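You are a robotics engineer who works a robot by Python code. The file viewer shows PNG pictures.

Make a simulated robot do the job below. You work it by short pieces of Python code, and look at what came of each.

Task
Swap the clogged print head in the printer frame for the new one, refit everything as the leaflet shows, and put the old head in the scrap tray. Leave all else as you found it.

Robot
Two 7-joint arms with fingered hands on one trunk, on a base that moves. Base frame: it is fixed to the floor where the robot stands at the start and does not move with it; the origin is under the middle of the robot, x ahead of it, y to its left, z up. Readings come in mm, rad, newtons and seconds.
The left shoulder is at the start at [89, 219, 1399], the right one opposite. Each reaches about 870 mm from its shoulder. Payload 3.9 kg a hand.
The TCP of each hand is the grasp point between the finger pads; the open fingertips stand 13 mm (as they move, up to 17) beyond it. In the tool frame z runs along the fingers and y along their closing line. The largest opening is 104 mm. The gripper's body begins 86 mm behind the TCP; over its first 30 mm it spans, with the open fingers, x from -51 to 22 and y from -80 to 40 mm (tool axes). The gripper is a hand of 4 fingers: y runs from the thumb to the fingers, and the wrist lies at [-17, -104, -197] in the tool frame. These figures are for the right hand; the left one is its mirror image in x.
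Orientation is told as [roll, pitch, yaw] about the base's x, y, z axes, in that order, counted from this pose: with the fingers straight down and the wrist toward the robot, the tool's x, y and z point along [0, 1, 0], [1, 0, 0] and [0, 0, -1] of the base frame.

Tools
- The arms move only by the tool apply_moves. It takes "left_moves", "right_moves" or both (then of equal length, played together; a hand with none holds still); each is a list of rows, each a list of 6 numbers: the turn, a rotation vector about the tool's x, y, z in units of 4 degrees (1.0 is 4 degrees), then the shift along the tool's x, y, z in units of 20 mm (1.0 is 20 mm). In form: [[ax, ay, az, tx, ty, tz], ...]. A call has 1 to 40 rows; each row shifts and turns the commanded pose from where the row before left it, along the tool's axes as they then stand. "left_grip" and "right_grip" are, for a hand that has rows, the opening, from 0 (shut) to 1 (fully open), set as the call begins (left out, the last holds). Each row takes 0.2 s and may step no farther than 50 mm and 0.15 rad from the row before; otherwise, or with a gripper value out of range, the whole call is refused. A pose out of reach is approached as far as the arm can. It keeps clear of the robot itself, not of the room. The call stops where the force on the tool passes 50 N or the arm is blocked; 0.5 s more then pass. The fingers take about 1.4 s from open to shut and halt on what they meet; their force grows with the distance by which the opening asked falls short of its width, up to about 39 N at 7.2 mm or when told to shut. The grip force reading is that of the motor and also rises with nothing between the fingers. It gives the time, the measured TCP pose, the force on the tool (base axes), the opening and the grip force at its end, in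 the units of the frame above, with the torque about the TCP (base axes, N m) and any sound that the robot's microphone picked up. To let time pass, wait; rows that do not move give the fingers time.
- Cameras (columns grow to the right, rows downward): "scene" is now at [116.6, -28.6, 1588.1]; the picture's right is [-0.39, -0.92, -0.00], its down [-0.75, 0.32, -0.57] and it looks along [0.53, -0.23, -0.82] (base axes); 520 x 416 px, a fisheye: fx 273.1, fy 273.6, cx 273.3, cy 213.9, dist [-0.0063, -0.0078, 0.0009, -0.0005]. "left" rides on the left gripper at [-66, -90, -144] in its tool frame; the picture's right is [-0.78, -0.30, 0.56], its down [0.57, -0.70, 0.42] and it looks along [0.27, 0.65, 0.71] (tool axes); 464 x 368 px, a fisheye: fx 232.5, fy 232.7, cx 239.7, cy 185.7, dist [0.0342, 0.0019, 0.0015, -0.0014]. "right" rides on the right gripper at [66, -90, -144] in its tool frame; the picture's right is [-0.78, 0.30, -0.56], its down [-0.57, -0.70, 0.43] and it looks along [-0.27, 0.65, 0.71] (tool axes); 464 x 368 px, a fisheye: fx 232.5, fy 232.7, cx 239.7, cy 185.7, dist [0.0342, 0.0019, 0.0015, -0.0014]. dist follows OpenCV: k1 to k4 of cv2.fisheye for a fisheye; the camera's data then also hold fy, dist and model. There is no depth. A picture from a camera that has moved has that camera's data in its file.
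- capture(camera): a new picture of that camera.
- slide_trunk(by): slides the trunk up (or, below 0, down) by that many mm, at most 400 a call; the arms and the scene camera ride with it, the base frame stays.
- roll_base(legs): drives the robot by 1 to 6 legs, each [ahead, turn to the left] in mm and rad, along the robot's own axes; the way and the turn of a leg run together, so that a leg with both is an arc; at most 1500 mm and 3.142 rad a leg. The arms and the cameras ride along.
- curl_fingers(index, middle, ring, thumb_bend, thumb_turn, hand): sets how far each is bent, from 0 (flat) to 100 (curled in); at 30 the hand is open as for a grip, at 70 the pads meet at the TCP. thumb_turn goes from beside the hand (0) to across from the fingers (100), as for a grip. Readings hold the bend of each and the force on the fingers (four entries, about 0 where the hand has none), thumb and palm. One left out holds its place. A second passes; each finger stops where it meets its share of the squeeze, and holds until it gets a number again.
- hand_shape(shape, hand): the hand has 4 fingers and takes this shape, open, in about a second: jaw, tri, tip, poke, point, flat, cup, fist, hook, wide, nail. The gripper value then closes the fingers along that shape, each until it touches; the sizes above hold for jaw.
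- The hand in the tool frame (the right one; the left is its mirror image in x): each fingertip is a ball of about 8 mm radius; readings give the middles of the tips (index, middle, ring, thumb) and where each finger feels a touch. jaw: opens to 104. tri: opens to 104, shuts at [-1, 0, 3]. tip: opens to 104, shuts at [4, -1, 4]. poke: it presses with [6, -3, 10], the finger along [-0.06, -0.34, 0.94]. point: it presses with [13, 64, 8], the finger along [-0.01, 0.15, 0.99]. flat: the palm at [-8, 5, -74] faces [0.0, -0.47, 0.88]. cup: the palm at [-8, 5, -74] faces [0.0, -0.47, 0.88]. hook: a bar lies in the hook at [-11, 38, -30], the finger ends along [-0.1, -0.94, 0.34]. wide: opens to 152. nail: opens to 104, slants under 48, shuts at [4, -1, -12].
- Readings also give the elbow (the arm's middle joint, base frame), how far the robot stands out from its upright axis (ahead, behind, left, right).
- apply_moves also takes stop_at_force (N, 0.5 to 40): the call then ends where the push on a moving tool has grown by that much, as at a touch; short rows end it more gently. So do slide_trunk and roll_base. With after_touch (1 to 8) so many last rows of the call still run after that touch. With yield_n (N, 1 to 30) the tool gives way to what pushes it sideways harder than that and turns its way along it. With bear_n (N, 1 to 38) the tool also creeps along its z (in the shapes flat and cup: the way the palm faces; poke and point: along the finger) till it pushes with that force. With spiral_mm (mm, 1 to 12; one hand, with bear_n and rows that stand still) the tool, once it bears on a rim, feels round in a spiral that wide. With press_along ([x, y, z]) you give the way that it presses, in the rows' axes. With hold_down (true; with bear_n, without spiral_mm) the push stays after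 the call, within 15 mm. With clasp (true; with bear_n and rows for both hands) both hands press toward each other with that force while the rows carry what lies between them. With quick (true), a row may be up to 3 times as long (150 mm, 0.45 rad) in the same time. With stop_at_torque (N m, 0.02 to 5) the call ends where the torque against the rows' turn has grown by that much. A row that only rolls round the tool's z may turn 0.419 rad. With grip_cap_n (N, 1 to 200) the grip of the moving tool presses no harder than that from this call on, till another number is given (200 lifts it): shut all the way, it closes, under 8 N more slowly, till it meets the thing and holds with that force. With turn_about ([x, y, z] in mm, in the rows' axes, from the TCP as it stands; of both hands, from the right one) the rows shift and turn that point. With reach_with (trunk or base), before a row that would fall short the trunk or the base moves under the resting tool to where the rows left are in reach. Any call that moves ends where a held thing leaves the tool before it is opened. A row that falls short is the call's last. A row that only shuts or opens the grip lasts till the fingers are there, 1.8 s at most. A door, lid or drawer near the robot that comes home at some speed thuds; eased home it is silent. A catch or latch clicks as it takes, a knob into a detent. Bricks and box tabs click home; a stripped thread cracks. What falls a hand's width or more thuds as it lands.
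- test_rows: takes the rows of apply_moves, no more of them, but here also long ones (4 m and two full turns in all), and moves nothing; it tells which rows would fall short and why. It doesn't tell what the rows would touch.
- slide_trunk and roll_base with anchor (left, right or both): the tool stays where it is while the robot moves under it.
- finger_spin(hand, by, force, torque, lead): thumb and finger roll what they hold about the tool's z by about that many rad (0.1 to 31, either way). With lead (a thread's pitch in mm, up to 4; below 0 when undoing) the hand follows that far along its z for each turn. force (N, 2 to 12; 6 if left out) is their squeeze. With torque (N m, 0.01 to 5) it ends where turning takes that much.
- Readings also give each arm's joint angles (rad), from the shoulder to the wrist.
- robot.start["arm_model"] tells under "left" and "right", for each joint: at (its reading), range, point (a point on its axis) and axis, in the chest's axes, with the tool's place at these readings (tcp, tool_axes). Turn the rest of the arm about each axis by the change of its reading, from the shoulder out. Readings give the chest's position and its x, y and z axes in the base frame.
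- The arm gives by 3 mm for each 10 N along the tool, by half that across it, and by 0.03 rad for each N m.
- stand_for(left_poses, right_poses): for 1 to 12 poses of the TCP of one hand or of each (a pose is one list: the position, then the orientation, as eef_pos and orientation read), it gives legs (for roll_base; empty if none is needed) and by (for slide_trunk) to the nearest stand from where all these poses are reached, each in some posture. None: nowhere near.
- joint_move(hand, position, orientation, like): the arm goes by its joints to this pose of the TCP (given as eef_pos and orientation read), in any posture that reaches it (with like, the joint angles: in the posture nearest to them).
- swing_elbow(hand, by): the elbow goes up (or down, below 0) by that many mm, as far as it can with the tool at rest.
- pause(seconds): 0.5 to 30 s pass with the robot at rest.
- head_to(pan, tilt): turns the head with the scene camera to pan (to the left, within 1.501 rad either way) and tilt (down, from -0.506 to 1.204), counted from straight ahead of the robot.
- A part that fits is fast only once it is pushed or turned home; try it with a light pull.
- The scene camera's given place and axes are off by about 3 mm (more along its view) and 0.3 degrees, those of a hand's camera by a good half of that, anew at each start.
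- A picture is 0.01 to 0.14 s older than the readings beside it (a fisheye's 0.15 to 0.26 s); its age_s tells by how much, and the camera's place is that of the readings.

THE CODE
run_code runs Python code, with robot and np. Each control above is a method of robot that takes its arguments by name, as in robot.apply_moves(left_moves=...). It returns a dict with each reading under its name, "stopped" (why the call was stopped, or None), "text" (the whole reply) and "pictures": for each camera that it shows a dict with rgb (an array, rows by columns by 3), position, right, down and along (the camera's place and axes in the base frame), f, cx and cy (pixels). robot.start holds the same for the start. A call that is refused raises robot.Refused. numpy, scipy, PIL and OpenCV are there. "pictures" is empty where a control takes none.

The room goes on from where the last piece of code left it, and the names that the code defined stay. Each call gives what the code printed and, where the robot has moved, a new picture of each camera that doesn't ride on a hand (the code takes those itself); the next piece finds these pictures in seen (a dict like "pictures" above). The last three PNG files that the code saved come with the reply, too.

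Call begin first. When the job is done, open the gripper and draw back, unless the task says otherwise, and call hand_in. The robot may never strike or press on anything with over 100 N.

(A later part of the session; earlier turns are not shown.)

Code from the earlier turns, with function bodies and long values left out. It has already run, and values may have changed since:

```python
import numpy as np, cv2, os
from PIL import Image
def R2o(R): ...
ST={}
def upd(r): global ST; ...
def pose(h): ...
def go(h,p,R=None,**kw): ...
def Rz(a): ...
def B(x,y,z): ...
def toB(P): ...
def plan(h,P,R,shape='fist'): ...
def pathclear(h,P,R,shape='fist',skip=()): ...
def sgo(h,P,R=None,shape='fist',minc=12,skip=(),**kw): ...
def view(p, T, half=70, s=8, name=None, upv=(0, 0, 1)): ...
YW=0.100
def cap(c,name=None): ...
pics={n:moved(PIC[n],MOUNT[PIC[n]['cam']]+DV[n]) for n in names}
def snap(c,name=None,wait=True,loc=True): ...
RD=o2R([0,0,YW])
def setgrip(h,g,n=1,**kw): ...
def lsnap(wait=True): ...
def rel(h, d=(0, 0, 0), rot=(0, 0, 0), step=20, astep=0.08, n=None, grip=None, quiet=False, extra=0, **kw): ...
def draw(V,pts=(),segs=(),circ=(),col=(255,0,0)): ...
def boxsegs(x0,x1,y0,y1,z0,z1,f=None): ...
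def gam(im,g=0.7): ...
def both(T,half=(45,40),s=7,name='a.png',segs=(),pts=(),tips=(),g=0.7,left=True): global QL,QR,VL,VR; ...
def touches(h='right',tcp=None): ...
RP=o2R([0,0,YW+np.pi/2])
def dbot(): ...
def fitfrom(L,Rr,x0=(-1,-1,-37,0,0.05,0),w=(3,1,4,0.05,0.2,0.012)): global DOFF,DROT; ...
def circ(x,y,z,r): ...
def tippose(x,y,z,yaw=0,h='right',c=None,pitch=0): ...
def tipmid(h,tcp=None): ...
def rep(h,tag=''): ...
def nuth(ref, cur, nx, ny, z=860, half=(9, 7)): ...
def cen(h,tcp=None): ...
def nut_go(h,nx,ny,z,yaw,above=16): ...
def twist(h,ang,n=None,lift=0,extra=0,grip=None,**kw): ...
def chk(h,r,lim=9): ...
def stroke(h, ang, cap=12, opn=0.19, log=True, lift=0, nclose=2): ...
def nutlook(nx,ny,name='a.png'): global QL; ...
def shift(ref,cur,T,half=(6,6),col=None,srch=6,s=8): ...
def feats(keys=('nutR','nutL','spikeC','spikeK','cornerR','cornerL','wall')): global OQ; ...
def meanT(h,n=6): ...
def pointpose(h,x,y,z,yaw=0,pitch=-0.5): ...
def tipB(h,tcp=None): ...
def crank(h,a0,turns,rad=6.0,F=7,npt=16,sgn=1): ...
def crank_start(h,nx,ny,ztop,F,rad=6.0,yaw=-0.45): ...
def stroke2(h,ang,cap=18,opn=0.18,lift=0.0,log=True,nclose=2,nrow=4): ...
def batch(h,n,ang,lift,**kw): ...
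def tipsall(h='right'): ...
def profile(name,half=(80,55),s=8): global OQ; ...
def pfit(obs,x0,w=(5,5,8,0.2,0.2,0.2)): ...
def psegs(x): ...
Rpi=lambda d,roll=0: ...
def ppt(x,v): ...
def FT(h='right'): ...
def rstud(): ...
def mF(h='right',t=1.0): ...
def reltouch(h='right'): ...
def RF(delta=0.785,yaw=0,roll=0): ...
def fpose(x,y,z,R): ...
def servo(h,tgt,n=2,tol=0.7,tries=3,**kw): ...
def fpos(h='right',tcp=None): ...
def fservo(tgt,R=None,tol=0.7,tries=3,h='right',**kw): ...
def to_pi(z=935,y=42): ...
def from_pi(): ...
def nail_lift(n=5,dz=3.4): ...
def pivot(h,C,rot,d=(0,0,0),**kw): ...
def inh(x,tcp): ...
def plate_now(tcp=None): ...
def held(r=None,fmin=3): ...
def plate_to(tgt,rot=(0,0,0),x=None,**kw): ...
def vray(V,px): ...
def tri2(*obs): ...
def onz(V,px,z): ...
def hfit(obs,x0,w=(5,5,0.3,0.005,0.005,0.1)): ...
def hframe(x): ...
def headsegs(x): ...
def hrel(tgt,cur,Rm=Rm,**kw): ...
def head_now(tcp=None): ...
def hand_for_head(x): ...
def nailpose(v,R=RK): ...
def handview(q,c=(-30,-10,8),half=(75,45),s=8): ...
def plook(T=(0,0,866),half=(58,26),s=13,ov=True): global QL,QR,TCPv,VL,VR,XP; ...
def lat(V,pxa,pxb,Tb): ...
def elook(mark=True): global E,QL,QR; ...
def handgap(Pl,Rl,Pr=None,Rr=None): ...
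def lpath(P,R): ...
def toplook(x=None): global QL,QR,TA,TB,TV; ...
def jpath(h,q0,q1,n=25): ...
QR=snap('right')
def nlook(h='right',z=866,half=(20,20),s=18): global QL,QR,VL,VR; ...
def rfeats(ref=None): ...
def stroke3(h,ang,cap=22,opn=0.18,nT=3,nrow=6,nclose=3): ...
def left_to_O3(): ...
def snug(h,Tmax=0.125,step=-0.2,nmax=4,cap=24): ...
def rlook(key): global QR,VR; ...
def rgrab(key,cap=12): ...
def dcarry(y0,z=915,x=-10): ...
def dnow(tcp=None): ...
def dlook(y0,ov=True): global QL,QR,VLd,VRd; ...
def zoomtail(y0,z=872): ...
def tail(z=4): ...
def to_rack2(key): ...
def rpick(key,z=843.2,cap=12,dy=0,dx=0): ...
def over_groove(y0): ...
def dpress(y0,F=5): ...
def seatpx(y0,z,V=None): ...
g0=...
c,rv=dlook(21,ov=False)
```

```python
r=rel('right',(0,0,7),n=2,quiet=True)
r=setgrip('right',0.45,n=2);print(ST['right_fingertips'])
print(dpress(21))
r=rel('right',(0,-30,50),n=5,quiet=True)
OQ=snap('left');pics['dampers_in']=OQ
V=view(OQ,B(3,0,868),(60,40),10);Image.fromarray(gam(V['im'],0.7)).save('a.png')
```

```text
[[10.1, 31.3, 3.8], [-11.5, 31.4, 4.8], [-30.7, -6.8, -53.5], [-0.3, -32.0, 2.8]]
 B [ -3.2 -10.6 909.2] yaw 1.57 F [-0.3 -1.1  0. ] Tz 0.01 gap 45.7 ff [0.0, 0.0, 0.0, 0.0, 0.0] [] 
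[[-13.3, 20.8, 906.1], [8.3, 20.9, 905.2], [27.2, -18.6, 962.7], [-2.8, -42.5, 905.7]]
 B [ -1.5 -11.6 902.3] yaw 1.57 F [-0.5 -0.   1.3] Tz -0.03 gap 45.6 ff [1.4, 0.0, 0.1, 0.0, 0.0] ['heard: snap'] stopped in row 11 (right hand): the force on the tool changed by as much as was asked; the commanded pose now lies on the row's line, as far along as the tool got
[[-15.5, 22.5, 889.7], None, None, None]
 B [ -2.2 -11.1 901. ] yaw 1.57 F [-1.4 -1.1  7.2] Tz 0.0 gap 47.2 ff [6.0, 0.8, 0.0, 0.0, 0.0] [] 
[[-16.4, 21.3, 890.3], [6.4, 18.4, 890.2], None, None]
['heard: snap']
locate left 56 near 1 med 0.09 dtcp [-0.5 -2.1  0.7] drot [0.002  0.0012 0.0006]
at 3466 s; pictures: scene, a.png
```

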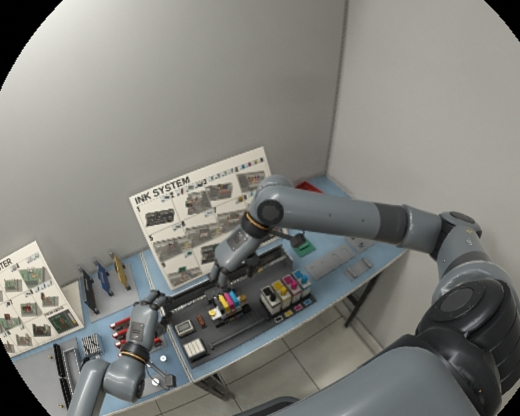

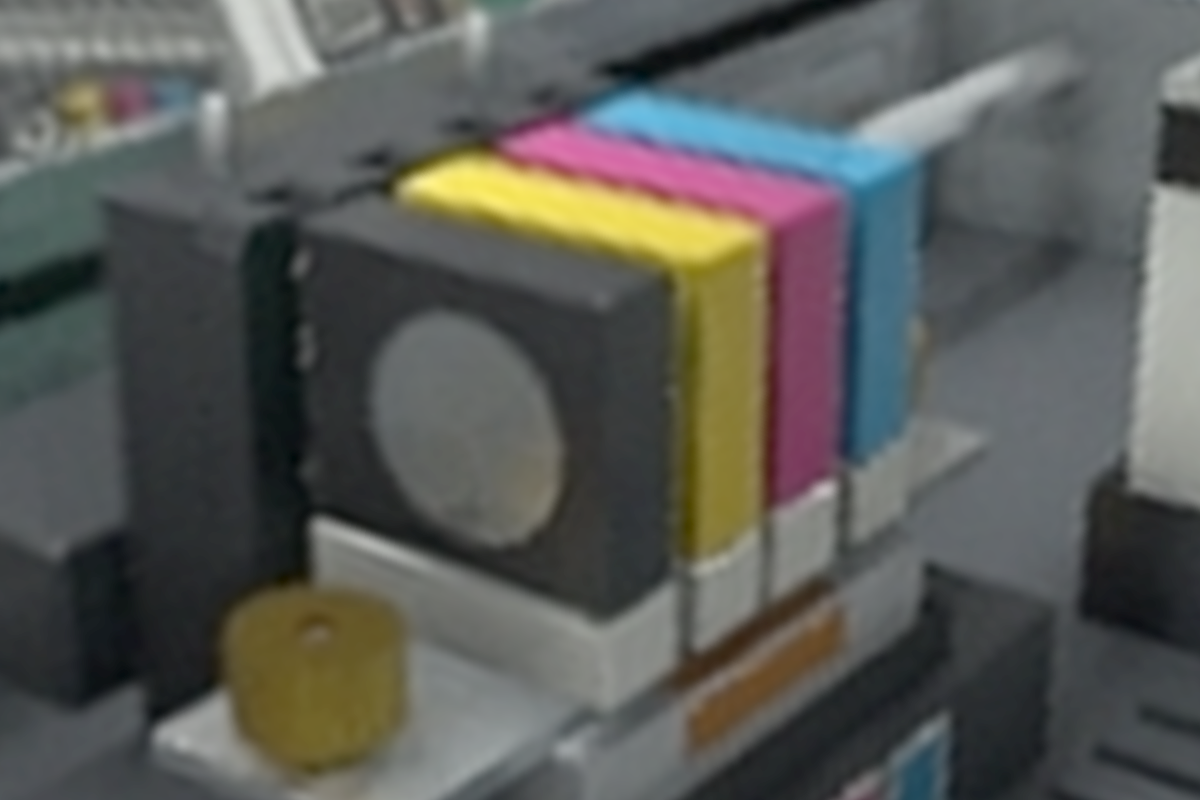

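```python
rep('right');rep('left')
print(list(pics.keys()))
```

```text
 B [ -2.3 -41.9 962.8] yaw 1.57 F [-0.1 -0.7  0. ] Tz 0.01 gap 47.2 ff [0.1, 0.1, 0.0, 0.1, 0.1] [] 
 B [ 35.5 140.4 919.2] yaw -0.52 F [-0.7 -0.4  0.2] Tz 0.0 gap 17.5 ff [0.0, 0.0, 0.0, 0.0, 0.0] [] 
['l0', 'r0', 'l1', 'l2', 'l3', 'l4', 'r1', 'l5', 'c1', 'c2', 'c3', 'la0', 'la1', 'la2', 'la3', 'la4', 'la5', 'la6', 'la7', 'ra0', 'ra1', 'ra2', 'ra3', 'ra4', 'ra5', 'ra6', 'ra7', 'o1', 'cov1', 'd1', 'd2', 'd3', 'o3', 'g1', 'h1', 'h2', 'h3', 'lstandby', 'rack1', 'rack2', 'rack_full', 'L_plate', 'R_plate', 'L_O2', 'L_after', 'nut_bench', 'L_nutL0', 'L_nut_onstud', 'L_nut_held', 'L_bare', 'plate_lifted_R', 'plate_lifted_L', 'parked', 'parked_top', 'old_R', 'old_L', 'seat_R', 'seat_L', 'pocket_R', 'pocket_L', 'tray_R', 'tray_done', 'new_R', 'new_L', 'plate_refit_top', 'plate_refit_O3', 'nuts_tight_O3', 'C_in', 'dampers_in']
at 3466 s; pictures: none, as the robot has not moved
```

```python
OQ=snap('left')
T=B(15,0,890)
Vs=[view(pics[k],T,(60,50),4) for k in ['c1','c2','la0','l4']]
Vs2=[view(OQ,T,(60,50),4),view(pics['cov1'],T,(60,50),4),view(pics['la3'],T,(60,50),4),view(pics['la6'],T,(60,50),4)]
Image.fromarray(np.vstack([np.hstack([gam(V['im'],0.7) for V in Vs]),np.hstack([gam(V['im'],0.7) for V in Vs2])])).save('a.png')
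p=cap('scene'); Image.fromarray(cv2.resize(p['rgb'],None,fx=2,fy=2,interpolation=cv2.INTER_CUBIC)).save('b.png')
print(ST['right_joint angles'] if 'right_joint angles' in ST else [k for k in ST])
```

```text
locate left 56 near 1 med 0.09 dtcp [-0.5 -2.1  0.7] drot [0.0021 0.0012 0.0006]
[0.52, 1.047, -0.724, 2.117, 1.569, -1.136, -0.782]
at 3466 s; pictures: scene, a.png, b.png
```

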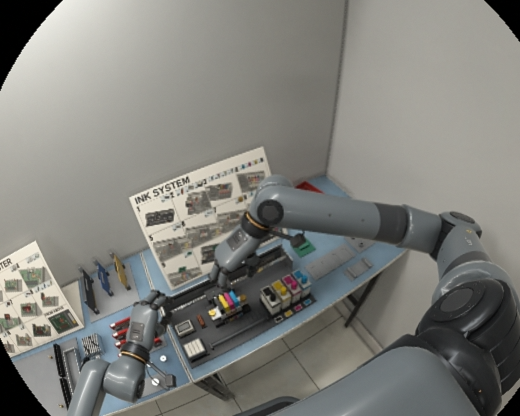

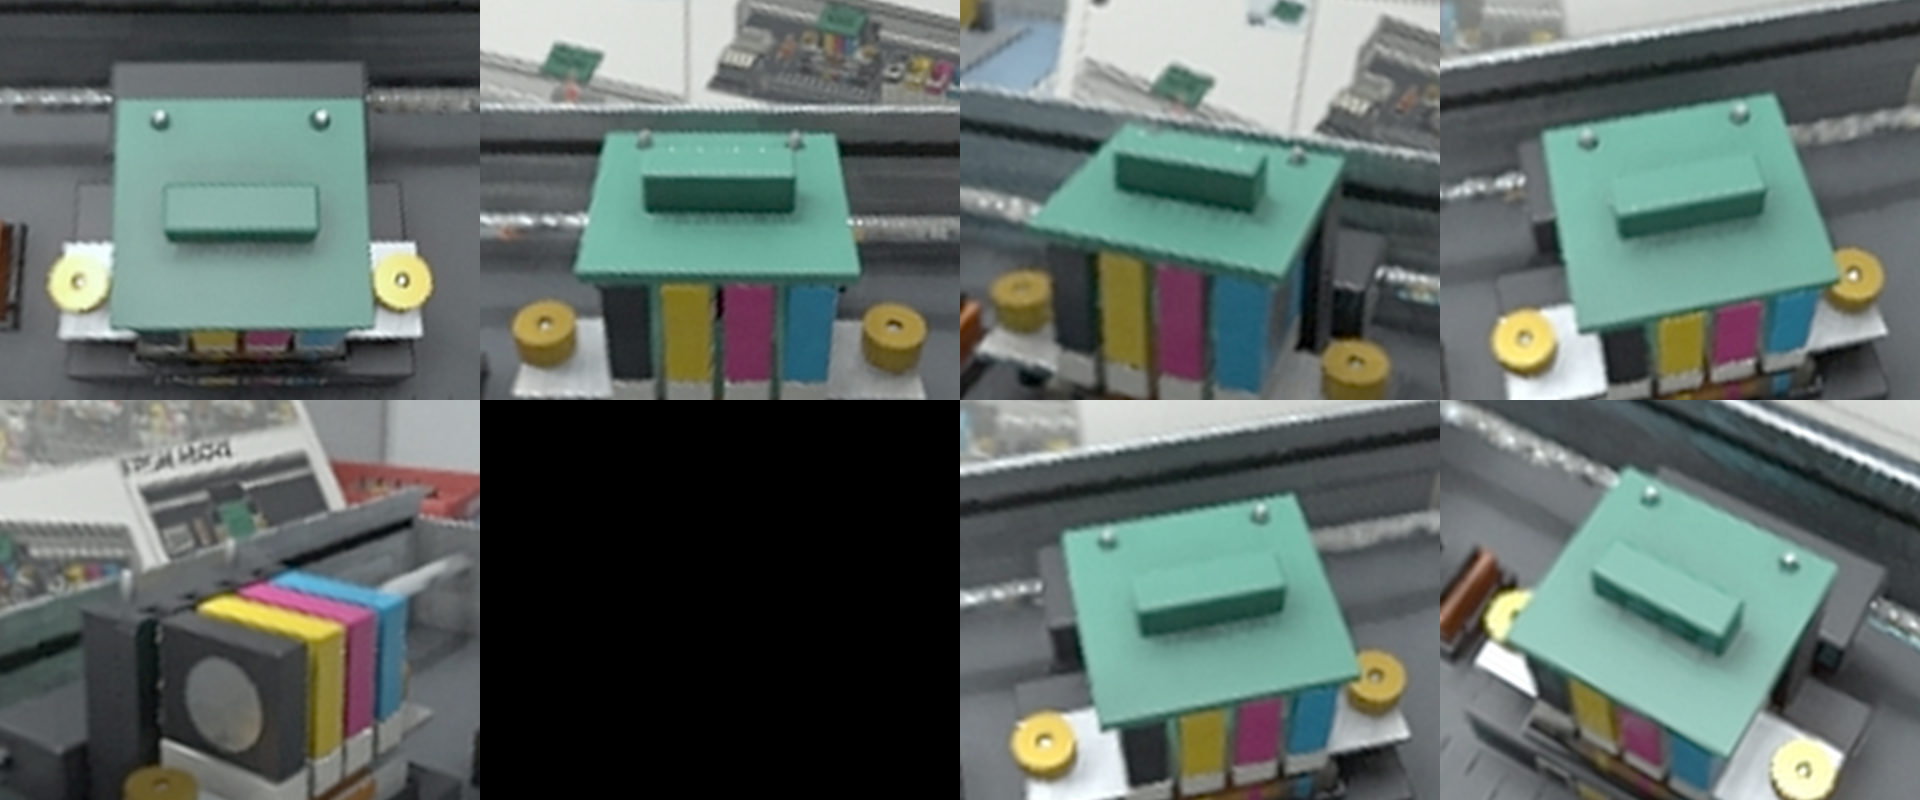

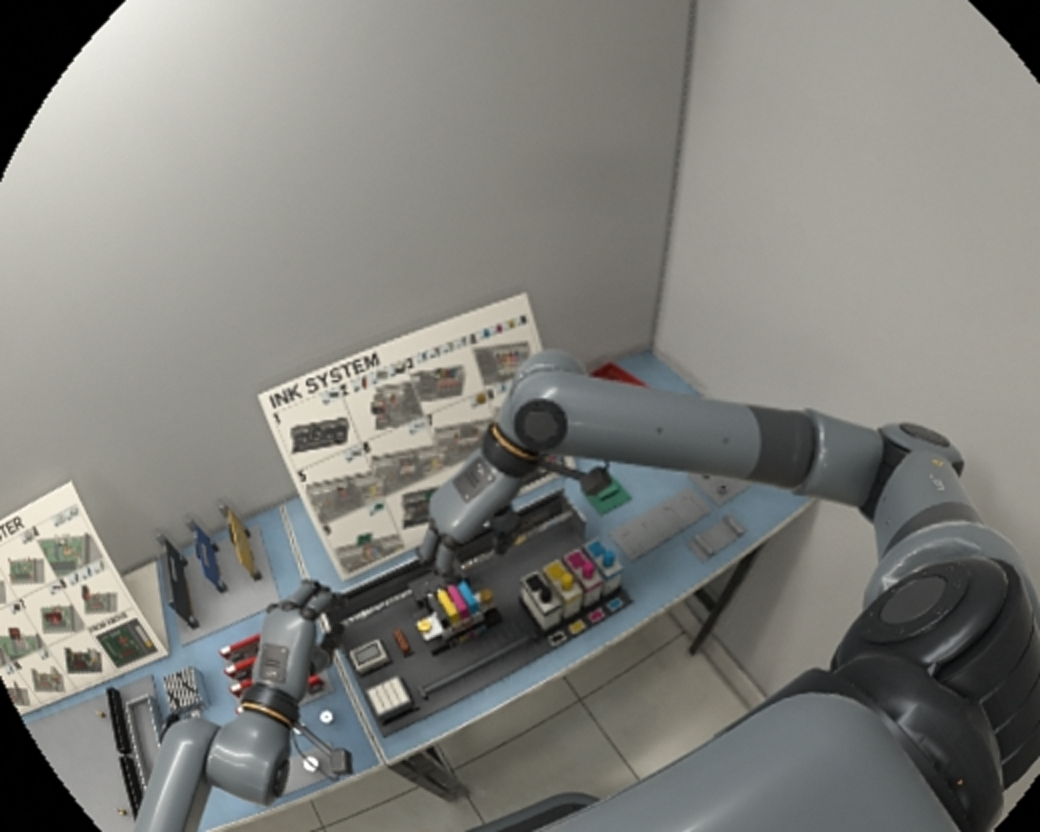

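```python
print(R2o(RD),R2o(RP))
```

```text
[0.  0.  0.1] [0.         0.         1.67079633]
at 3466 s; pictures: none, as the robot has not moved
```

```python
sgo('right',B(0,-60,995),RP,shape='tri' if False else 'fist',quiet=True);rep('right');print(ST['right_joint angles'])
R1=Rz(0.7)@RD
plan('right',B(0,-100,995),R1)
sgo('right',B(0,-100,995),R1,quiet=True);rep('right');print(ST['right_joint angles'])
plan('right',B(50,-220,995),RD)
plan('right',B(85,-305,900),RD)
print(pathclear('right',B(50,-220,995),RD))
```

```text
B [  0.2 -58.3 994.9] yaw 1.57 F [-0.6 -0.   0.2] Tz -0.01 gap 47.2 ff [0.0, 0.0, 0.0, 0.0, 0.0] [] 
[0.548, 1.1, -0.66, 2.138, 1.644, -1.197, -0.77]
[ 554. -163.  995.] [0.  0.  0.8] ('tanks', 98) ik 0.0 [ 0.09  1.01 -0.39  2.38  0.91 -1.14  0.12] mg 0.13 4 elb [ 219. -461. 1132.]
 B [ -0.7 -99.6 994.2] yaw 0.7 F [-0.8 -0.3 -0.3] Tz -0.03 gap 47.2 ff [0.0, 0.1, 0.0, 0.1, 0.0] [] 
[0.211, 1.271, -0.56, 2.396, 0.97, -0.925, 0.257]
[ 616. -278.  995.] [0.  0.  0.1] ('tanks', 113) ik 0.0 [ 0.11  1.27 -0.44  2.25  0.66 -1.04  0.85] mg 0.27 4 elb [ 218. -494. 1197.]
[ 659. -359.  900.] [0.  0.  0.1] ('back', 58) ik 0.0 [ 0.27  1.31 -0.76  1.86  0.7  -0.65  0.78] mg 0.65 4 elb [ 242. -493. 1209.]
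('tanks', 96)
at 3469 s; pictures: scene
```

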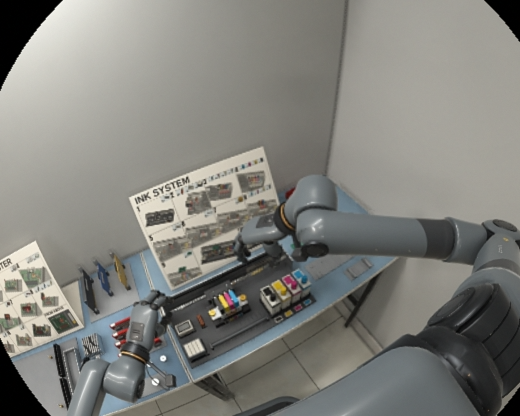

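```python
sgo('right',B(50,-220,995),RD,quiet=True);rep('right');print(ST['right_joint angles'])
sgo('right',B(80,-305,960),RD,quiet=True);rep('right')
setgrip('right',0.25,3)
sgo('right',B(85,-305,880),RD,quiet=True);rep('right');print(ST['right_joint angles'])
def covsegs(cx,cy,z0,yaw=0):
    # cover with handle centre (cx,cy), underside z0
    Q=Rz(yaw)
    f=lambda v:B(*(Q@np.array([v[0]-8.2,v[1],0])+[cx,cy,v[2]]))
    S=boxsegs(-17,40.5,-31,31,z0+3.5,z0+3.5,f)+boxsegs(3,13.4,-17.2,17.2,z0+15.5,z0+15.5,f)
    pts=[f((34.3,20,z0+3.5)),f((34.3,-20,z0+3.5))]
    return S,pts
S,pts=covsegs(85.6,-304.8,800.5)
both(B(90,-305,808),(70,60),7,segs=S,pts=pts,left=False);
Image.fromarray(QR['rgb']).save('b.png')
```

```text
B [  50.8 -221.6  994.8] yaw 0.0 F [ 1.1 -0.4 -0.3] Tz 0.0 gap 47.2 ff [0.0, 0.0, 0.1, 0.0, 0.0] [] 
[0.093, 1.25, -0.421, 2.248, 0.654, -1.054, 0.829]
 B [  79.4 -306.   959.9] yaw 0.0 F [ 0.7 -0.7  0.4] Tz 0.0 gap 47.2 ff [0.0, 0.0, 0.0, 0.0, 0.0] [] 
 B [  84.6 -303.5  880.1] yaw -0.0 F [ 0.1 -0.  -1. ] Tz 0.01 gap 26.0 ff [0.0, 0.0, 0.0, 0.0, 0.0] [] 
[0.126, 1.096, -0.529, 1.81, 0.668, -0.768, 0.579]
locate right 25 near 0 med 0.14 dtcp [-1.1  0.4 -0.2] drot [-0.0022  0.0027 -0.0004]
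vis tcp B [  85.96 -302.71  880.63] ori [ 0.0031  0.0047 -0.0027]
at 3476 s; pictures: scene, a.png, b.png
```

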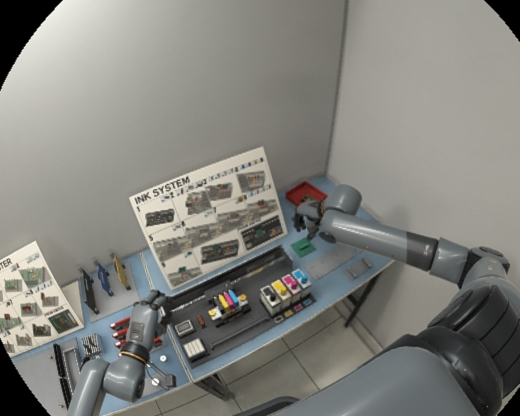

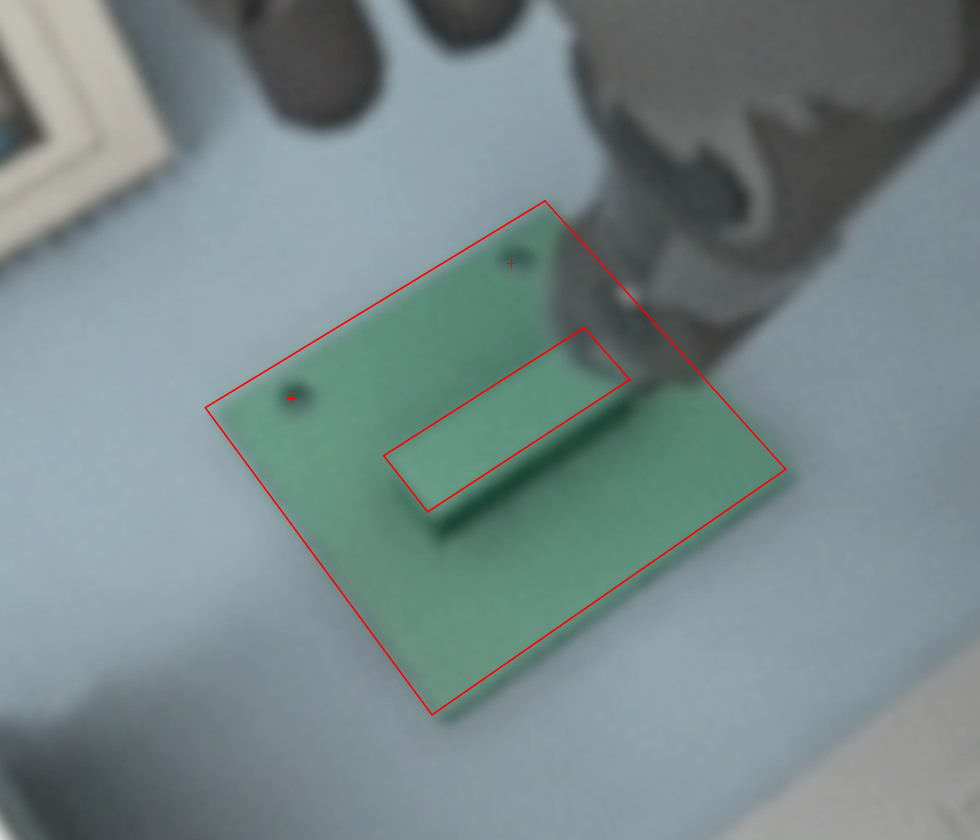

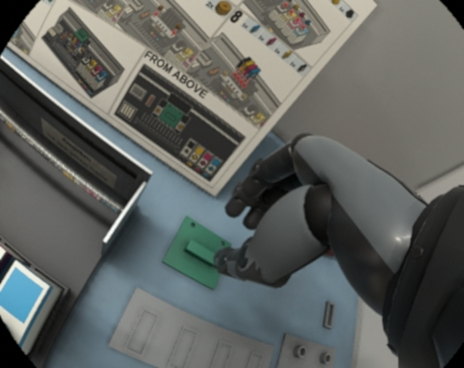

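```python
setgrip('right',0.22,2)
go('right',B(85.0,-305,838),RD,step=12,quiet=True);rep('right')
both(B(90,-305,812),(60,50),8,segs=S,pts=pts,tips=(0,1,3),left=False);
print(np.array(ST['right_fingertips']).round(1))
```

```text
B [  84.5 -306.6  837.7] yaw -0.0 F [-0.2  0.1 -0.6] Tz 0.04 gap 22.4 ff [0.0, 0.0, 0.0, 0.1, 0.0] [] 
locate right 16 near 0 med 0.13 dtcp [-1.8  0.3 -1.2] drot [-0.0016  0.0021  0.0038]
vis tcp B [  84.65 -305.3   839.19] ori [-0.0072  0.0043 -0.0005]
tips B [[103.9, -296.5, 834.9], [104.1, -315.7, 835.1], [65.4, -305.0, 836.1]]
[[  8.8  19.3   4.1]
 [-10.4  19.5   4.1]
 [-29.6  -7.  -53.9]
 [  0.3 -19.2   3.2]]
at 3479 s; pictures: scene, a.png
```

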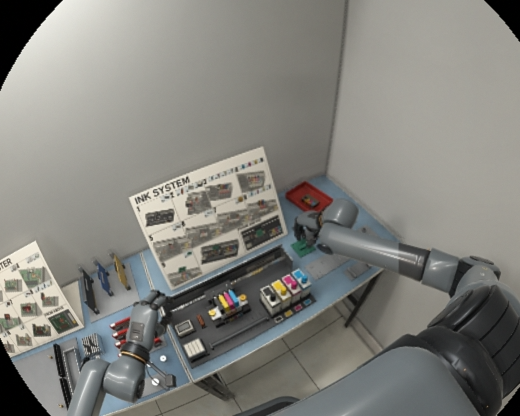

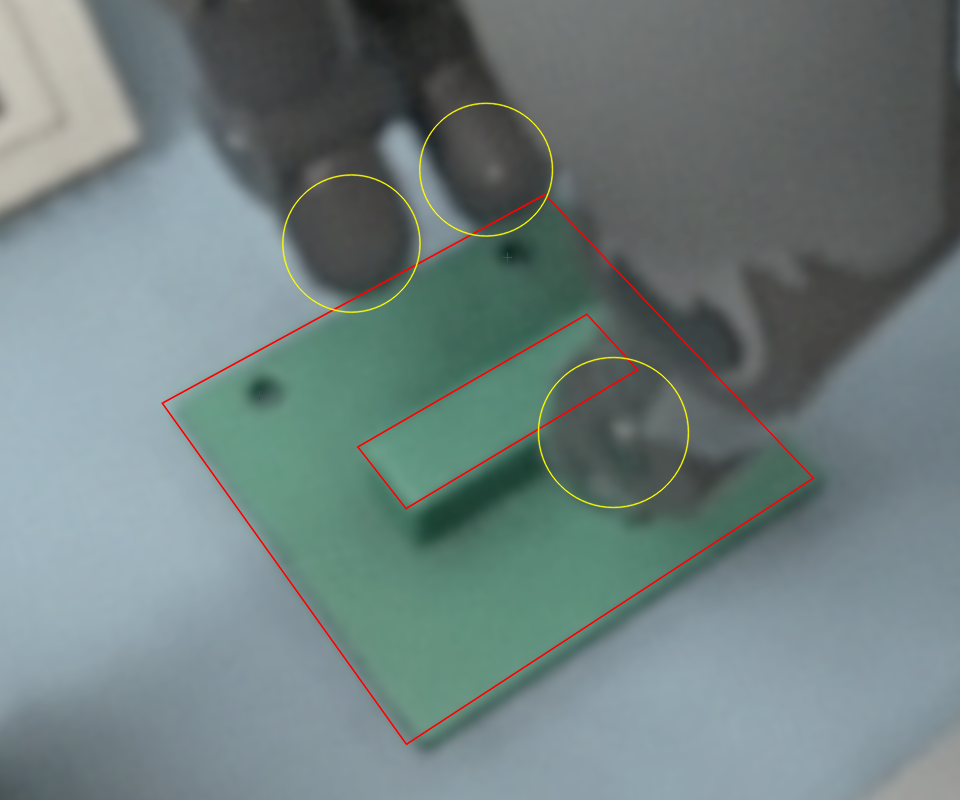

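```python
r=rel('right',(0.8,1.3,-16),step=8,quiet=True,stop_at_force=2.5);rep('right')
r=rel('right',(0,0,-8),step=2,quiet=True,stop_at_force=2.3);rep('right')
both(B(90,-305,812),(60,50),8,segs=S,pts=pts,tips=(0,1,3),left=False);
```

```text
B [  85.7 -302.4  823.7] yaw -0.0 F [ 0.1  0.7 -1. ] Tz 0.0 gap 22.4 ff [0.1, 0.1, 0.1, 0.0, 0.1] [] 
 B [  86.2 -303.3  816.9] yaw -0.0 F [-0.1 -0.5 -0.2] Tz -0.01 gap 24.7 ff [0.0, 0.0, 0.0, 0.0, 0.0] [] stopped in row 4 (right hand): the force on the tool changed by as much as was asked; the commanded pose now lies on the row's line, as far along as the tool got
locate right 12 near 0 med 0.11 dtcp [-1.1  1.5  0.6] drot [-0.0012  0.0001  0.0042]
vis tcp B [  86.25 -302.49  817.25] ori [-0.0063  0.0034  0.0004]
tips B [[105.5, -293.7, 813.0], [105.7, -312.9, 813.1], [66.6, -301.9, 814.5]]
at 3482 s; pictures: scene, a.png
```

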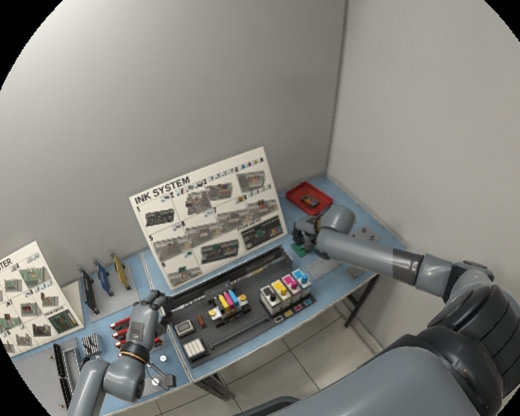

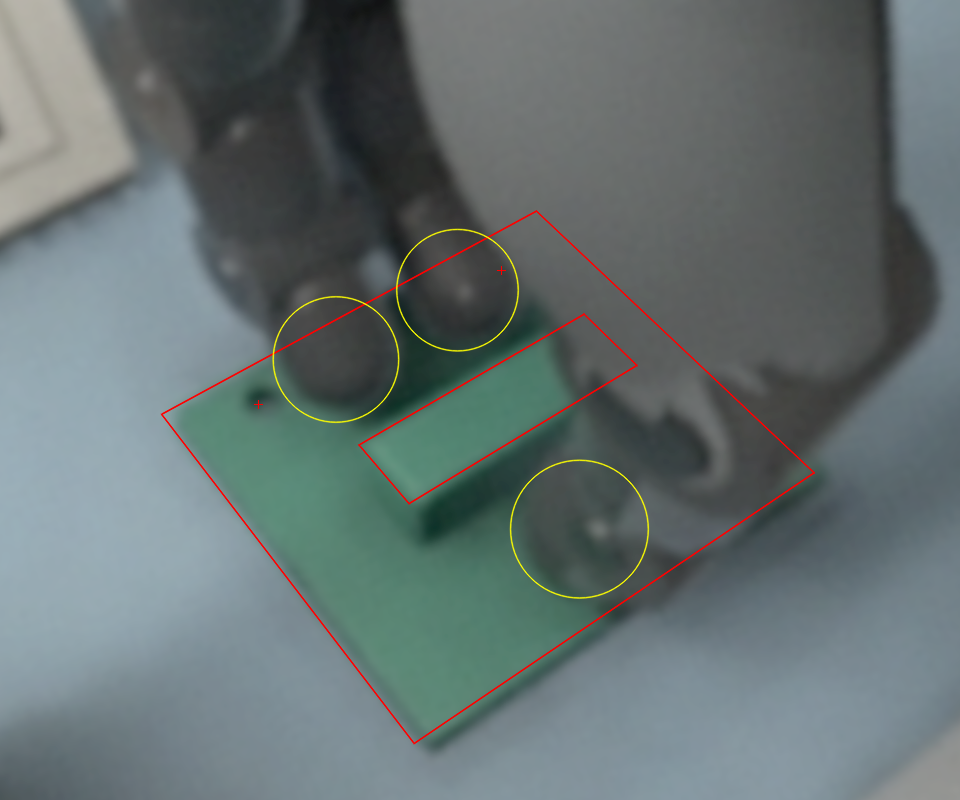

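```python
rel('right',(-0.5,-1.0,0.3),n=1,quiet=True);rep('right')
r=upd(robot.apply_moves(right_moves=[[0]*6]*6,right_grip=0.0,grip_cap_n=14,bear_n=2));rep('right')
both(B(90,-305,812),(60,50),8,segs=S,pts=pts,tips=(0,1,3),left=False);
print(np.array(ST['right_fingertips']).round(1)); print(r['text'][-900:])
```

```text
B [  84.5 -304.8  819.3] yaw -0.0 F [ 0.7  0.6 -0.1] Tz -0.01 gap 22.4 ff [0.1, 0.0, 0.0, 0.1, 0.0] [] 
 B [  85.4 -303.5  818.5] yaw -0.0 F [ 0.5 -0.   2.9] Tz -0.02 gap 7.2 ff [6.9, 7.7, 0.1, 0.0, 14.6] [] 
locate right 12 near 0 med 0.12 dtcp [0.1 0.1 0.3] drot [0.0001 0.0015 0.0012]
vis tcp B [  85.81 -303.25  817.71] ori [-0.007   0.0022  0.0003]
tips B [[97.9, -294.8, 814.6], [97.0, -314.0, 814.0], [74.8, -303.0, 815.4]]
[[  8.5  12.1   3. ]
 [-10.7  11.2   3.8]
 [-30.   -4.4 -64.8]
 [  0.3 -11.    2.3]]
 0.098]
right_force: [0.5, 0.0, 2.9]
right_mean force: [-0.12, -0.16, 2.21]
right_wrist_torque: [-0.02, 0.0, -0.02]
right_finger_gap: 7.2
right_gripper_force: 13.8
right_shape: tri
right_bend: [67.0, 67.0, 100.0, 68.0, 100.0]
right_finger forces: [6.9, 7.7, 0.1, 0.0, 14.6, 0.0]
right_fingertips: [[8.5, 12.1, 3.0], [-10.7, 11.2, 3.8], [-30.0, -4.4, -64.8], [0.3, -11.0, 2.3]]
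right_touch: [[7.9, 7.2, 3.6], [-11.6, 6.6, 3.9], -, [0.5, -5.9, 2.8]]
right_joint angles: [0.133, 0.967, -0.595, 1.642, 0.562, -0.667, 0.553]
right_elbow: [229.7, -450.5, 1118.3]
right joints allow a turn about the tool's z of: [2.793, -1.92]
trunk travel left (down, up): [-744.0, 196.0]
robot x, y, heading: [97.6, 1.5, -0.003]
stands out: [613.0, 235.0, 490.0, 527.0]
chest position: [99.9, 0.3, 1291.5]
chest axes: [[1.0, 0.0001, 0.0002], [-0.0001, 1.0, -0.0001], [-0.0002, 0.0001, 1.0]]
head pan, tilt: [-0.45, 0.801]
at 3485 s; pictures: scene, a.png
```

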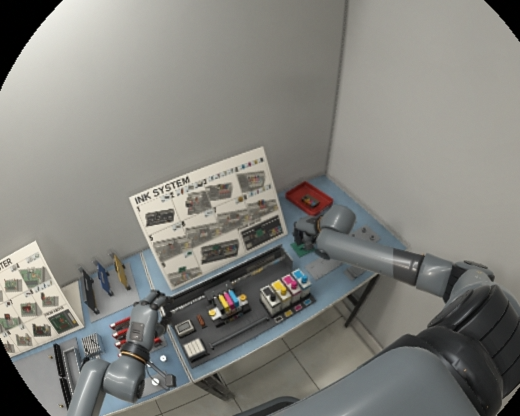

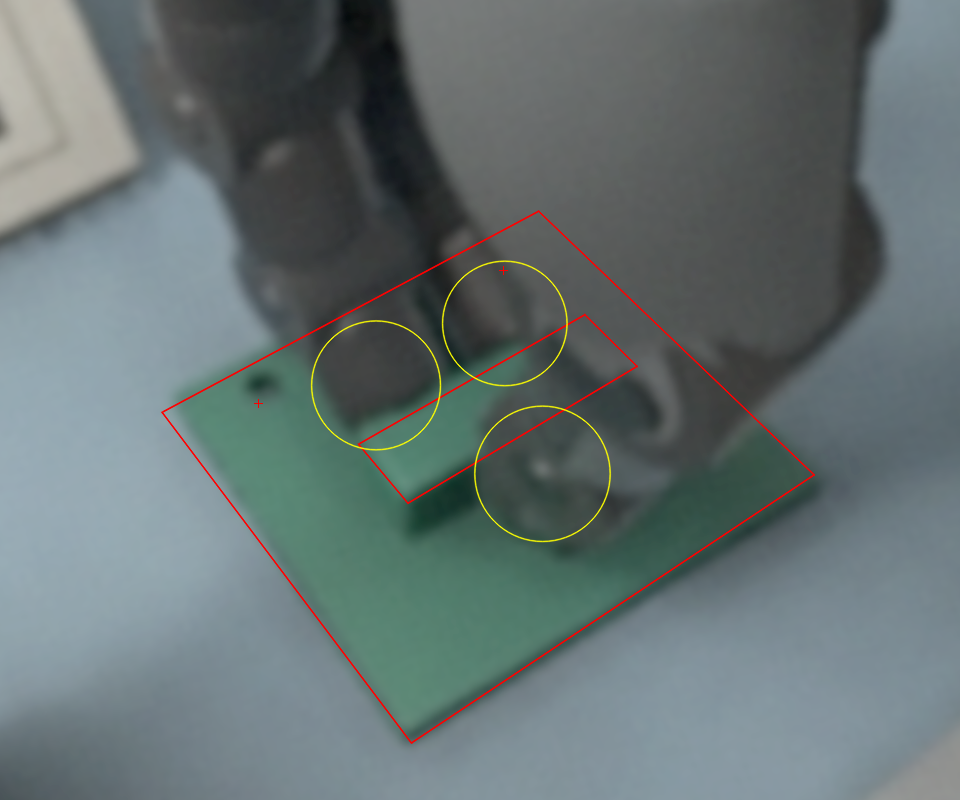

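```python
setgrip('right',0.18,4);rep('right')
r=upd(robot.apply_moves(right_moves=[[0]*6]*8,bear_n=3));rep('right')
both(B(90,-305,812),(60,50),8,segs=S,pts=pts,tips=(0,1,3),left=False);
print(np.array(ST['right_fingertips']).round(1),ST['right_touch'])
```

```text
B [  85.  -303.6  818. ] yaw -0.0 F [-0.8  0.2  1.3] Tz 0.02 gap 19.8 ff [0.1, 0.1, 0.0, 0.0, 1.4] [] 
 B [  85.  -303.9  817.3] yaw -0.0 F [-0.7  0.5  2.7] Tz 0.02 gap 17.6 ff [2.1, 0.5, 0.1, 0.1, 0.6] [] 
locate right 12 near 0 med 0.11 dtcp [-0.1  0.1 -0.1] drot [0.     0.0018 0.0016]
vis tcp B [  85.95 -303.22  816.96] ori [-0.0061  0.0027  0.0008]
tips B [[102.1, -294.9, 813.2], [102.7, -314.7, 812.9], [69.9, -301.6, 813.9]]
[[  8.3  16.2   3.7]
 [-11.5  16.7   4.1]
 [-30.   -4.4 -64.8]
 [  1.7 -16.    3.1]] [None, None, None, [3.9, -19.8, 13.7]]
at 3490 s; pictures: scene, a.png
```

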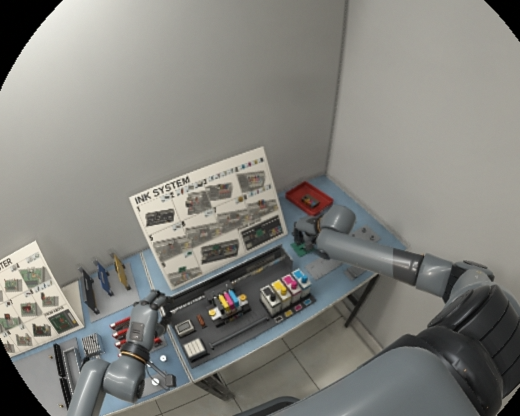

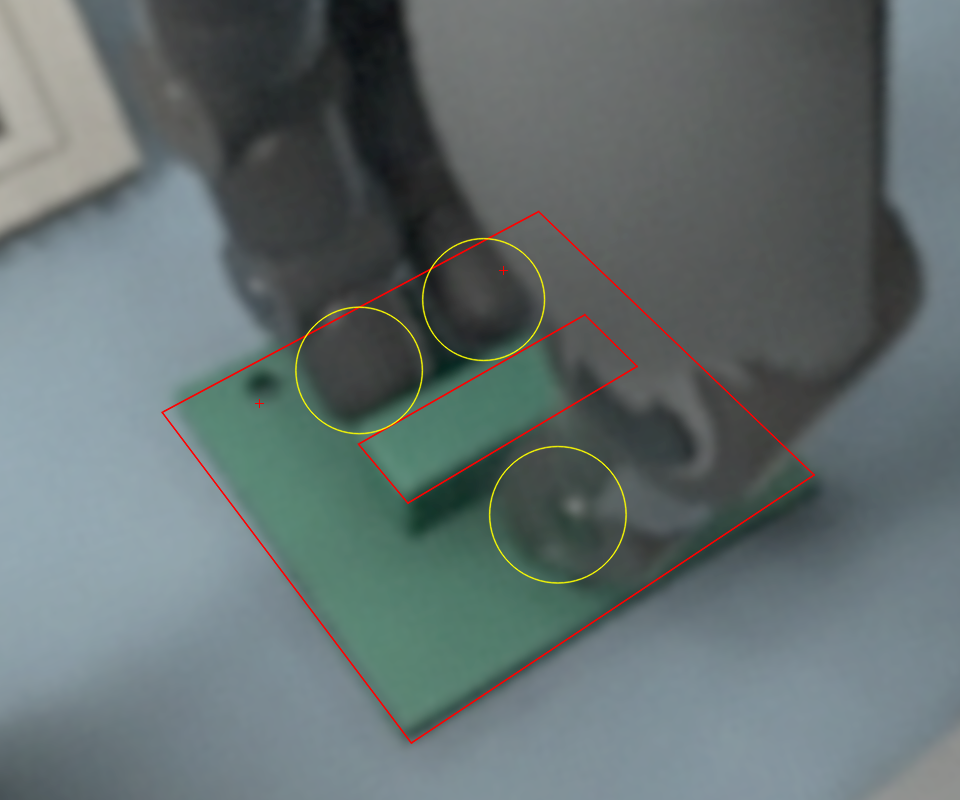

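```python
r=upd(robot.apply_moves(right_moves=[[0]*6]*6,right_grip=0.0,grip_cap_n=16,bear_n=3));rep('right')
print(np.array(ST['right_fingertips']).round(1),ST['right_touch'])
both(B(90,-305,812),(60,50),8,name='b.png',segs=S,pts=pts,tips=(0,1,3),left=False);
pics['cov_grip0']=QR
r=rel('right',(0,0,12),step=4,quiet=True);held(r);rep('right')
r=rel('right',(0,0,28),step=8,quiet=True);held(r);rep('right')
print(np.array(ST['right_fingertips']).round(1),ST['right_touch'])
S2,pts2=covsegs(87,-304.5,840.5)
both(B(90,-305,852),(60,50),8,segs=S2,pts=pts2,tips=(0,1,3),left=False);
pics['cov_grip1']=QR
```

```text
B [  85.1 -303.3  816.4] yaw -0.0 F [0.6 0.4 3.4] Tz -0.01 gap 7.0 ff [7.6, 7.7, 0.0, 0.0, 18.6] [] 
[[  8.   12.2   3.5]
 [-10.8  10.8   3.5]
 [-30.1  -6.5 -60.9]
 [  0.2 -10.6   3. ]] [[7.8, 7.1, 4.2], [-11.6, 6.4, 3.9], None, [-0.6, -7.3, 5.0]]
locate right 12 near 0 med 0.11 dtcp [0.1 0.1 0.2] drot [0.0001 0.0015 0.0013]
vis tcp B [  85.77 -303.13  817.21] ori [-0.006   0.0041  0.0004]
tips B [[98.0, -295.1, 813.6], [96.6, -313.9, 813.7], [75.2, -302.9, 814.3]]
 B [  86.9 -304.   826.2] yaw -0.0 F [-0.1 -0.5 -0.9] Tz 0.02 gap 6.9 ff [7.6, 7.7, 0.1, 0.1, 16.4] [] 
 B [  85.1 -303.9  855. ] yaw -0.0 F [ 0.3 -0.3  0.4] Tz -0.02 gap 6.9 ff [7.6, 7.7, 0.0, 0.1, 16.4] [] 
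[[  8.   12.2   3.5]
 [-10.8  10.8   3.5]
 [-30.5  -5.3 -63.9]
 [  0.2 -10.6   3. ]] [[7.5, 7.4, 4.7], [-10.6, 5.9, 4.4], None, [0.0, -6.3, 4.0]]
locate right 19 near 0 med 0.12 dtcp [-0.3  0.6 -1.1] drot [-0.002   0.0028 -0.0002]
vis tcp B [  85.87 -303.03  855.81] ori [-0.0077  0.0048 -0.0024]
tips B [[98.1, -295.1, 852.2], [96.6, -313.9, 852.3], [75.3, -302.8, 852.9]]
at 3495 s; pictures: scene, b.png, a.png
```

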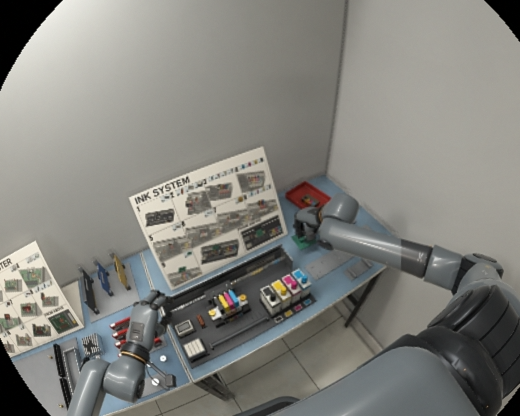

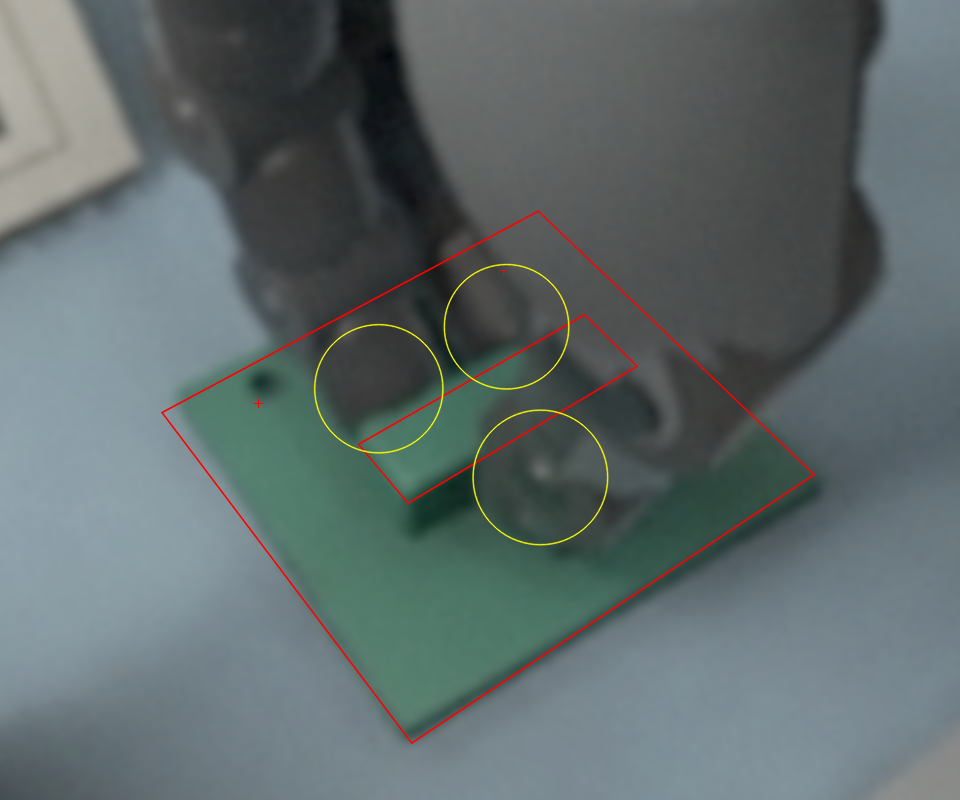

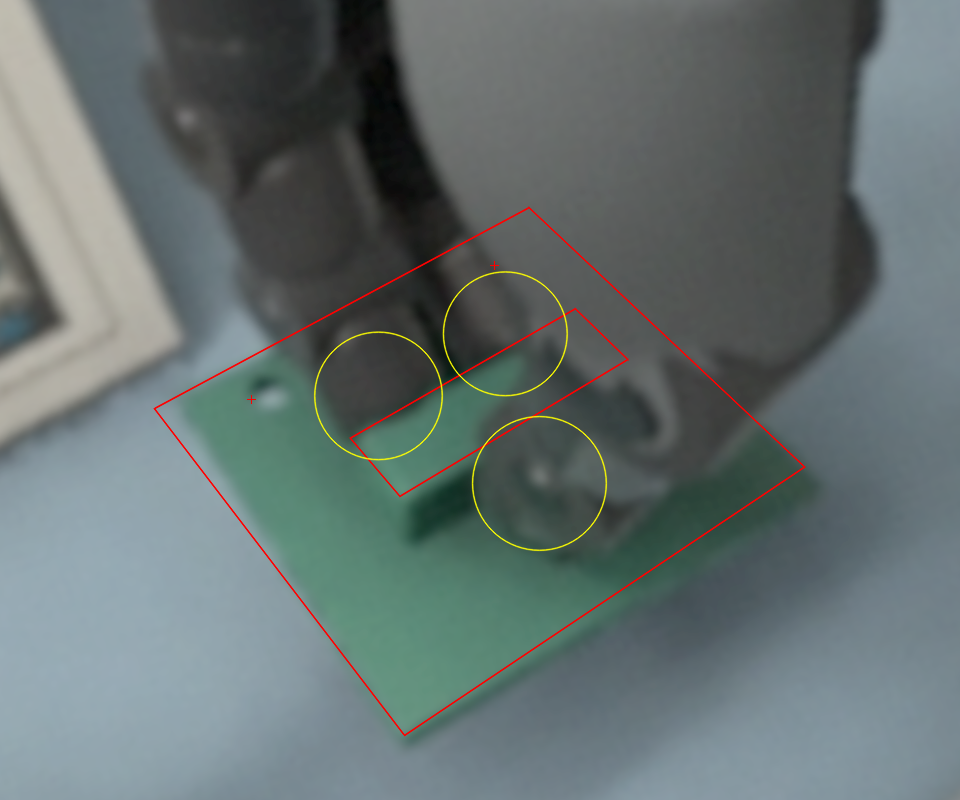

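```python
V0=view(pics['cov_grip0'],B(90,-305,812),(60,50),8)
for n,px in [('holeL',(264,383)),('BL',(175,392)),('FL',(409,727)),('FR',(818,478))]:
    print(n,onz(V0,px,804))
Pg,Rg=pics['cov_grip0']['tcp'];print(toB(Pg))
r=go('right',B(75,-300,975),RD,step=15,quiet=True);held(r);rep('right')
r=sgo('right',B(40,-150,975),RD,step=20,quiet=True);held(r);rep('right');print(ST['right_joint angles'])
for P in [B(20,-60,975),B(8,1,960),B(8,1,920),B(8,1,905)]:
    plan('right',P,RD); print(handgap(*pose('left'),P,RD))
```

```text
holeL [ 114.1 -287.1  804. ]
BL [ 119.8 -276.8  804. ]
FL [  62.1 -274.7  804. ]
FR [  59.6 -335.8  804. ]
[  85.77380746 -303.12596256  817.21208067]
 B [  75.3 -301.2  975.4] yaw -0.0 F [ 0.1 -0.  -0.9] Tz -0.01 gap 6.9 ff [7.6, 7.8, 0.0, 0.0, 16.2] [] 
 B [  38.8 -150.4  974.6] yaw 0.0 F [ 0.5 -0.2 -0.8] Tz -0.03 gap 6.7 ff [7.9, 7.5, 0.0, 0.1, 16.0] [] 
[0.157, 1.068, -0.588, 2.293, 0.435, -1.197, 0.925]
[ 570. -121.  975.] [0.  0.  0.1] ('carr', 86) ik 0.0 [ 0.01  0.33 -0.55  2.27 -0.04 -1.53  0.55] mg 0.25 4 elb [ 199. -301. 1013.]
155.95091895498393
[552. -62. 960.] [0.  0.  0.1] ('carr', 71) ik 0.0 [ 0.01  0.25 -0.72  2.2  -0.2  -1.53  0.64] mg 0.31 4 elb [ 198. -274. 1006.]
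93.47261454067302
[552. -62. 920.] [0.  0.  0.1] ('carr', 31) ik 0.0 [ 0.    0.34 -0.77  2.14 -0.19 -1.42  0.74] mg 0.38 4 elb [ 194. -298. 1011.]
86.60874519555745
[552. -62. 905.] [0.  0.  0.1] ('carr', 16) ik 0.0 [ 0.01  0.37 -0.79  2.11 -0.18 -1.37  0.78] mg 0.4 4 elb [ 195. -307. 1014.]
87.35731501667651
at 3499 s; pictures: scene
```

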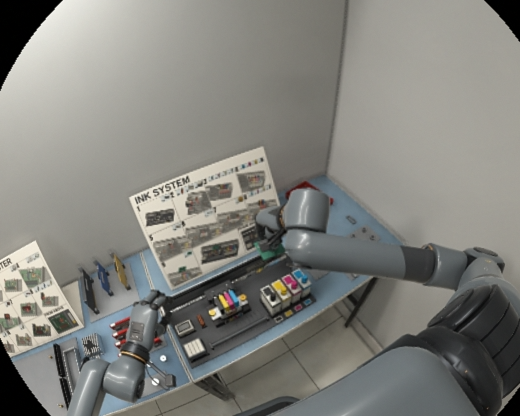

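```python
def covT(cx,cy,z0,yaw):
    Q=Rz(yaw)
    return lambda v: Rg.T@(B(*(Q@np.array([v[0]-8.2,v[1],0])+[cx,cy,v[2]-890.5+z0]))-Pg)
CT=covT(86.3,-306.1,800.5,-0.039)
def covnow(P,R):
    f=lambda v:P+R@CT(v)
    S=boxsegs(-17,40.5,-31,31,890.5,894,f)
    return S,[f((34.3,20,894)),f((34.3,-20,894))],f
RC=Rz(0.039)@RD
Pseat=B(8.2,0,894)-RC@CT((8.2,0,894));print(toB(Pseat))
r=sgo('right',B(20,-60,975),RC,step=20,quiet=True);held(r);rep('right');print(ST['right_joint angles'])
r=sgo('right',Pseat+[0,0,55],RC,step=15,quiet=True);held(r);rep('right');print(ST['right_joint angles'])
r=go('right',Pseat+[0,0,24],RC,step=8,quiet=True);held(r);rep('right')
def covview(T=B(15,0,897),half=(55,45),s=8,name='a.png',ov=True):
    global QR,QL,VL,VR
    QR=snap('right');P,R=QR.get('tcp',pose('right'))
    S,hp,f=covnow(P,R)
    print('vis tcp B',toB(P).round(2),'ori',(R2o(R)-[0,0,YW]).round(4),'holes',[toB(h).round(1).tolist() for h in hp],'front',toB(f((-17,0,894))).round(1))
    VR=view(QR,T,half,s);QL=lsnap(False);VL=view(QL,T,half,s)
    for V in (VL,VR):
        V['im']=gam(V['im'],0.7)
        if ov:
            draw(V,hp,S);draw(V,[B(34.3,20,898.6),B(34.3,-20,898.6)],col=(255,255,0))
    Image.fromarray(np.hstack([VL['im'],VR['im']])).save(name)
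    return P,R,hp
covview();
```

```text
[  7.50877684   2.86961898 907.22756026]
 B [ 21.3 -58.  974.1] yaw 0.04 F [ 0.1  0.6 -0.2] Tz -0.02 gap 6.7 ff [7.9, 7.6, 0.0, 0.0, 15.9] [] 
[0.283, 0.88, -0.813, 2.334, 0.246, -1.386, 1.03]
 B [  7.6   2.6 964.1] yaw 0.04 F [-0.4 -0.5 -0.5] Tz 0.02 gap 6.7 ff [7.9, 7.6, 0.1, 0.0, 15.9] [] 
[0.344, 0.714, -0.969, 2.29, 0.108, -1.492, 1.1]
 B [  6.7   2.5 929.4] yaw 0.05 F [-0.4  0.  -0.1] Tz 0.0 gap 6.2 ff [8.4, 7.1, 0.0, 0.1, 16.4] [] 
locate right 43 near 2 med 0.15 dtcp [-0.8 -0.9 -0.2] drot [-0.0007 -0.0026 -0.0018]
Traceback (most recent call last):
  File "code457", line 16, in covview
    QR=snap('right');P,R=QR.get('tcp',pose('right'))
  File "code28", line 6, in snap
    q=locate(p) if loc else moved(p,MOUNT[c])
      ~~~~~~^^^
  File "code119", line 10, in locate
    q=_locate(p,*a,**k);q['tcp']=camtcp(q);return q
                                 ~~~~~~^^^
  File "code119", line 7, in camtcp
    Pn,Rn=CT[q['cam']];R=camR(q)@Rn.T;return q['position']-R@Pn,R
          ~~^^^^^^^^^^
TypeError: 'function' object is not subscriptable
at 3504 s; pictures: scene
```

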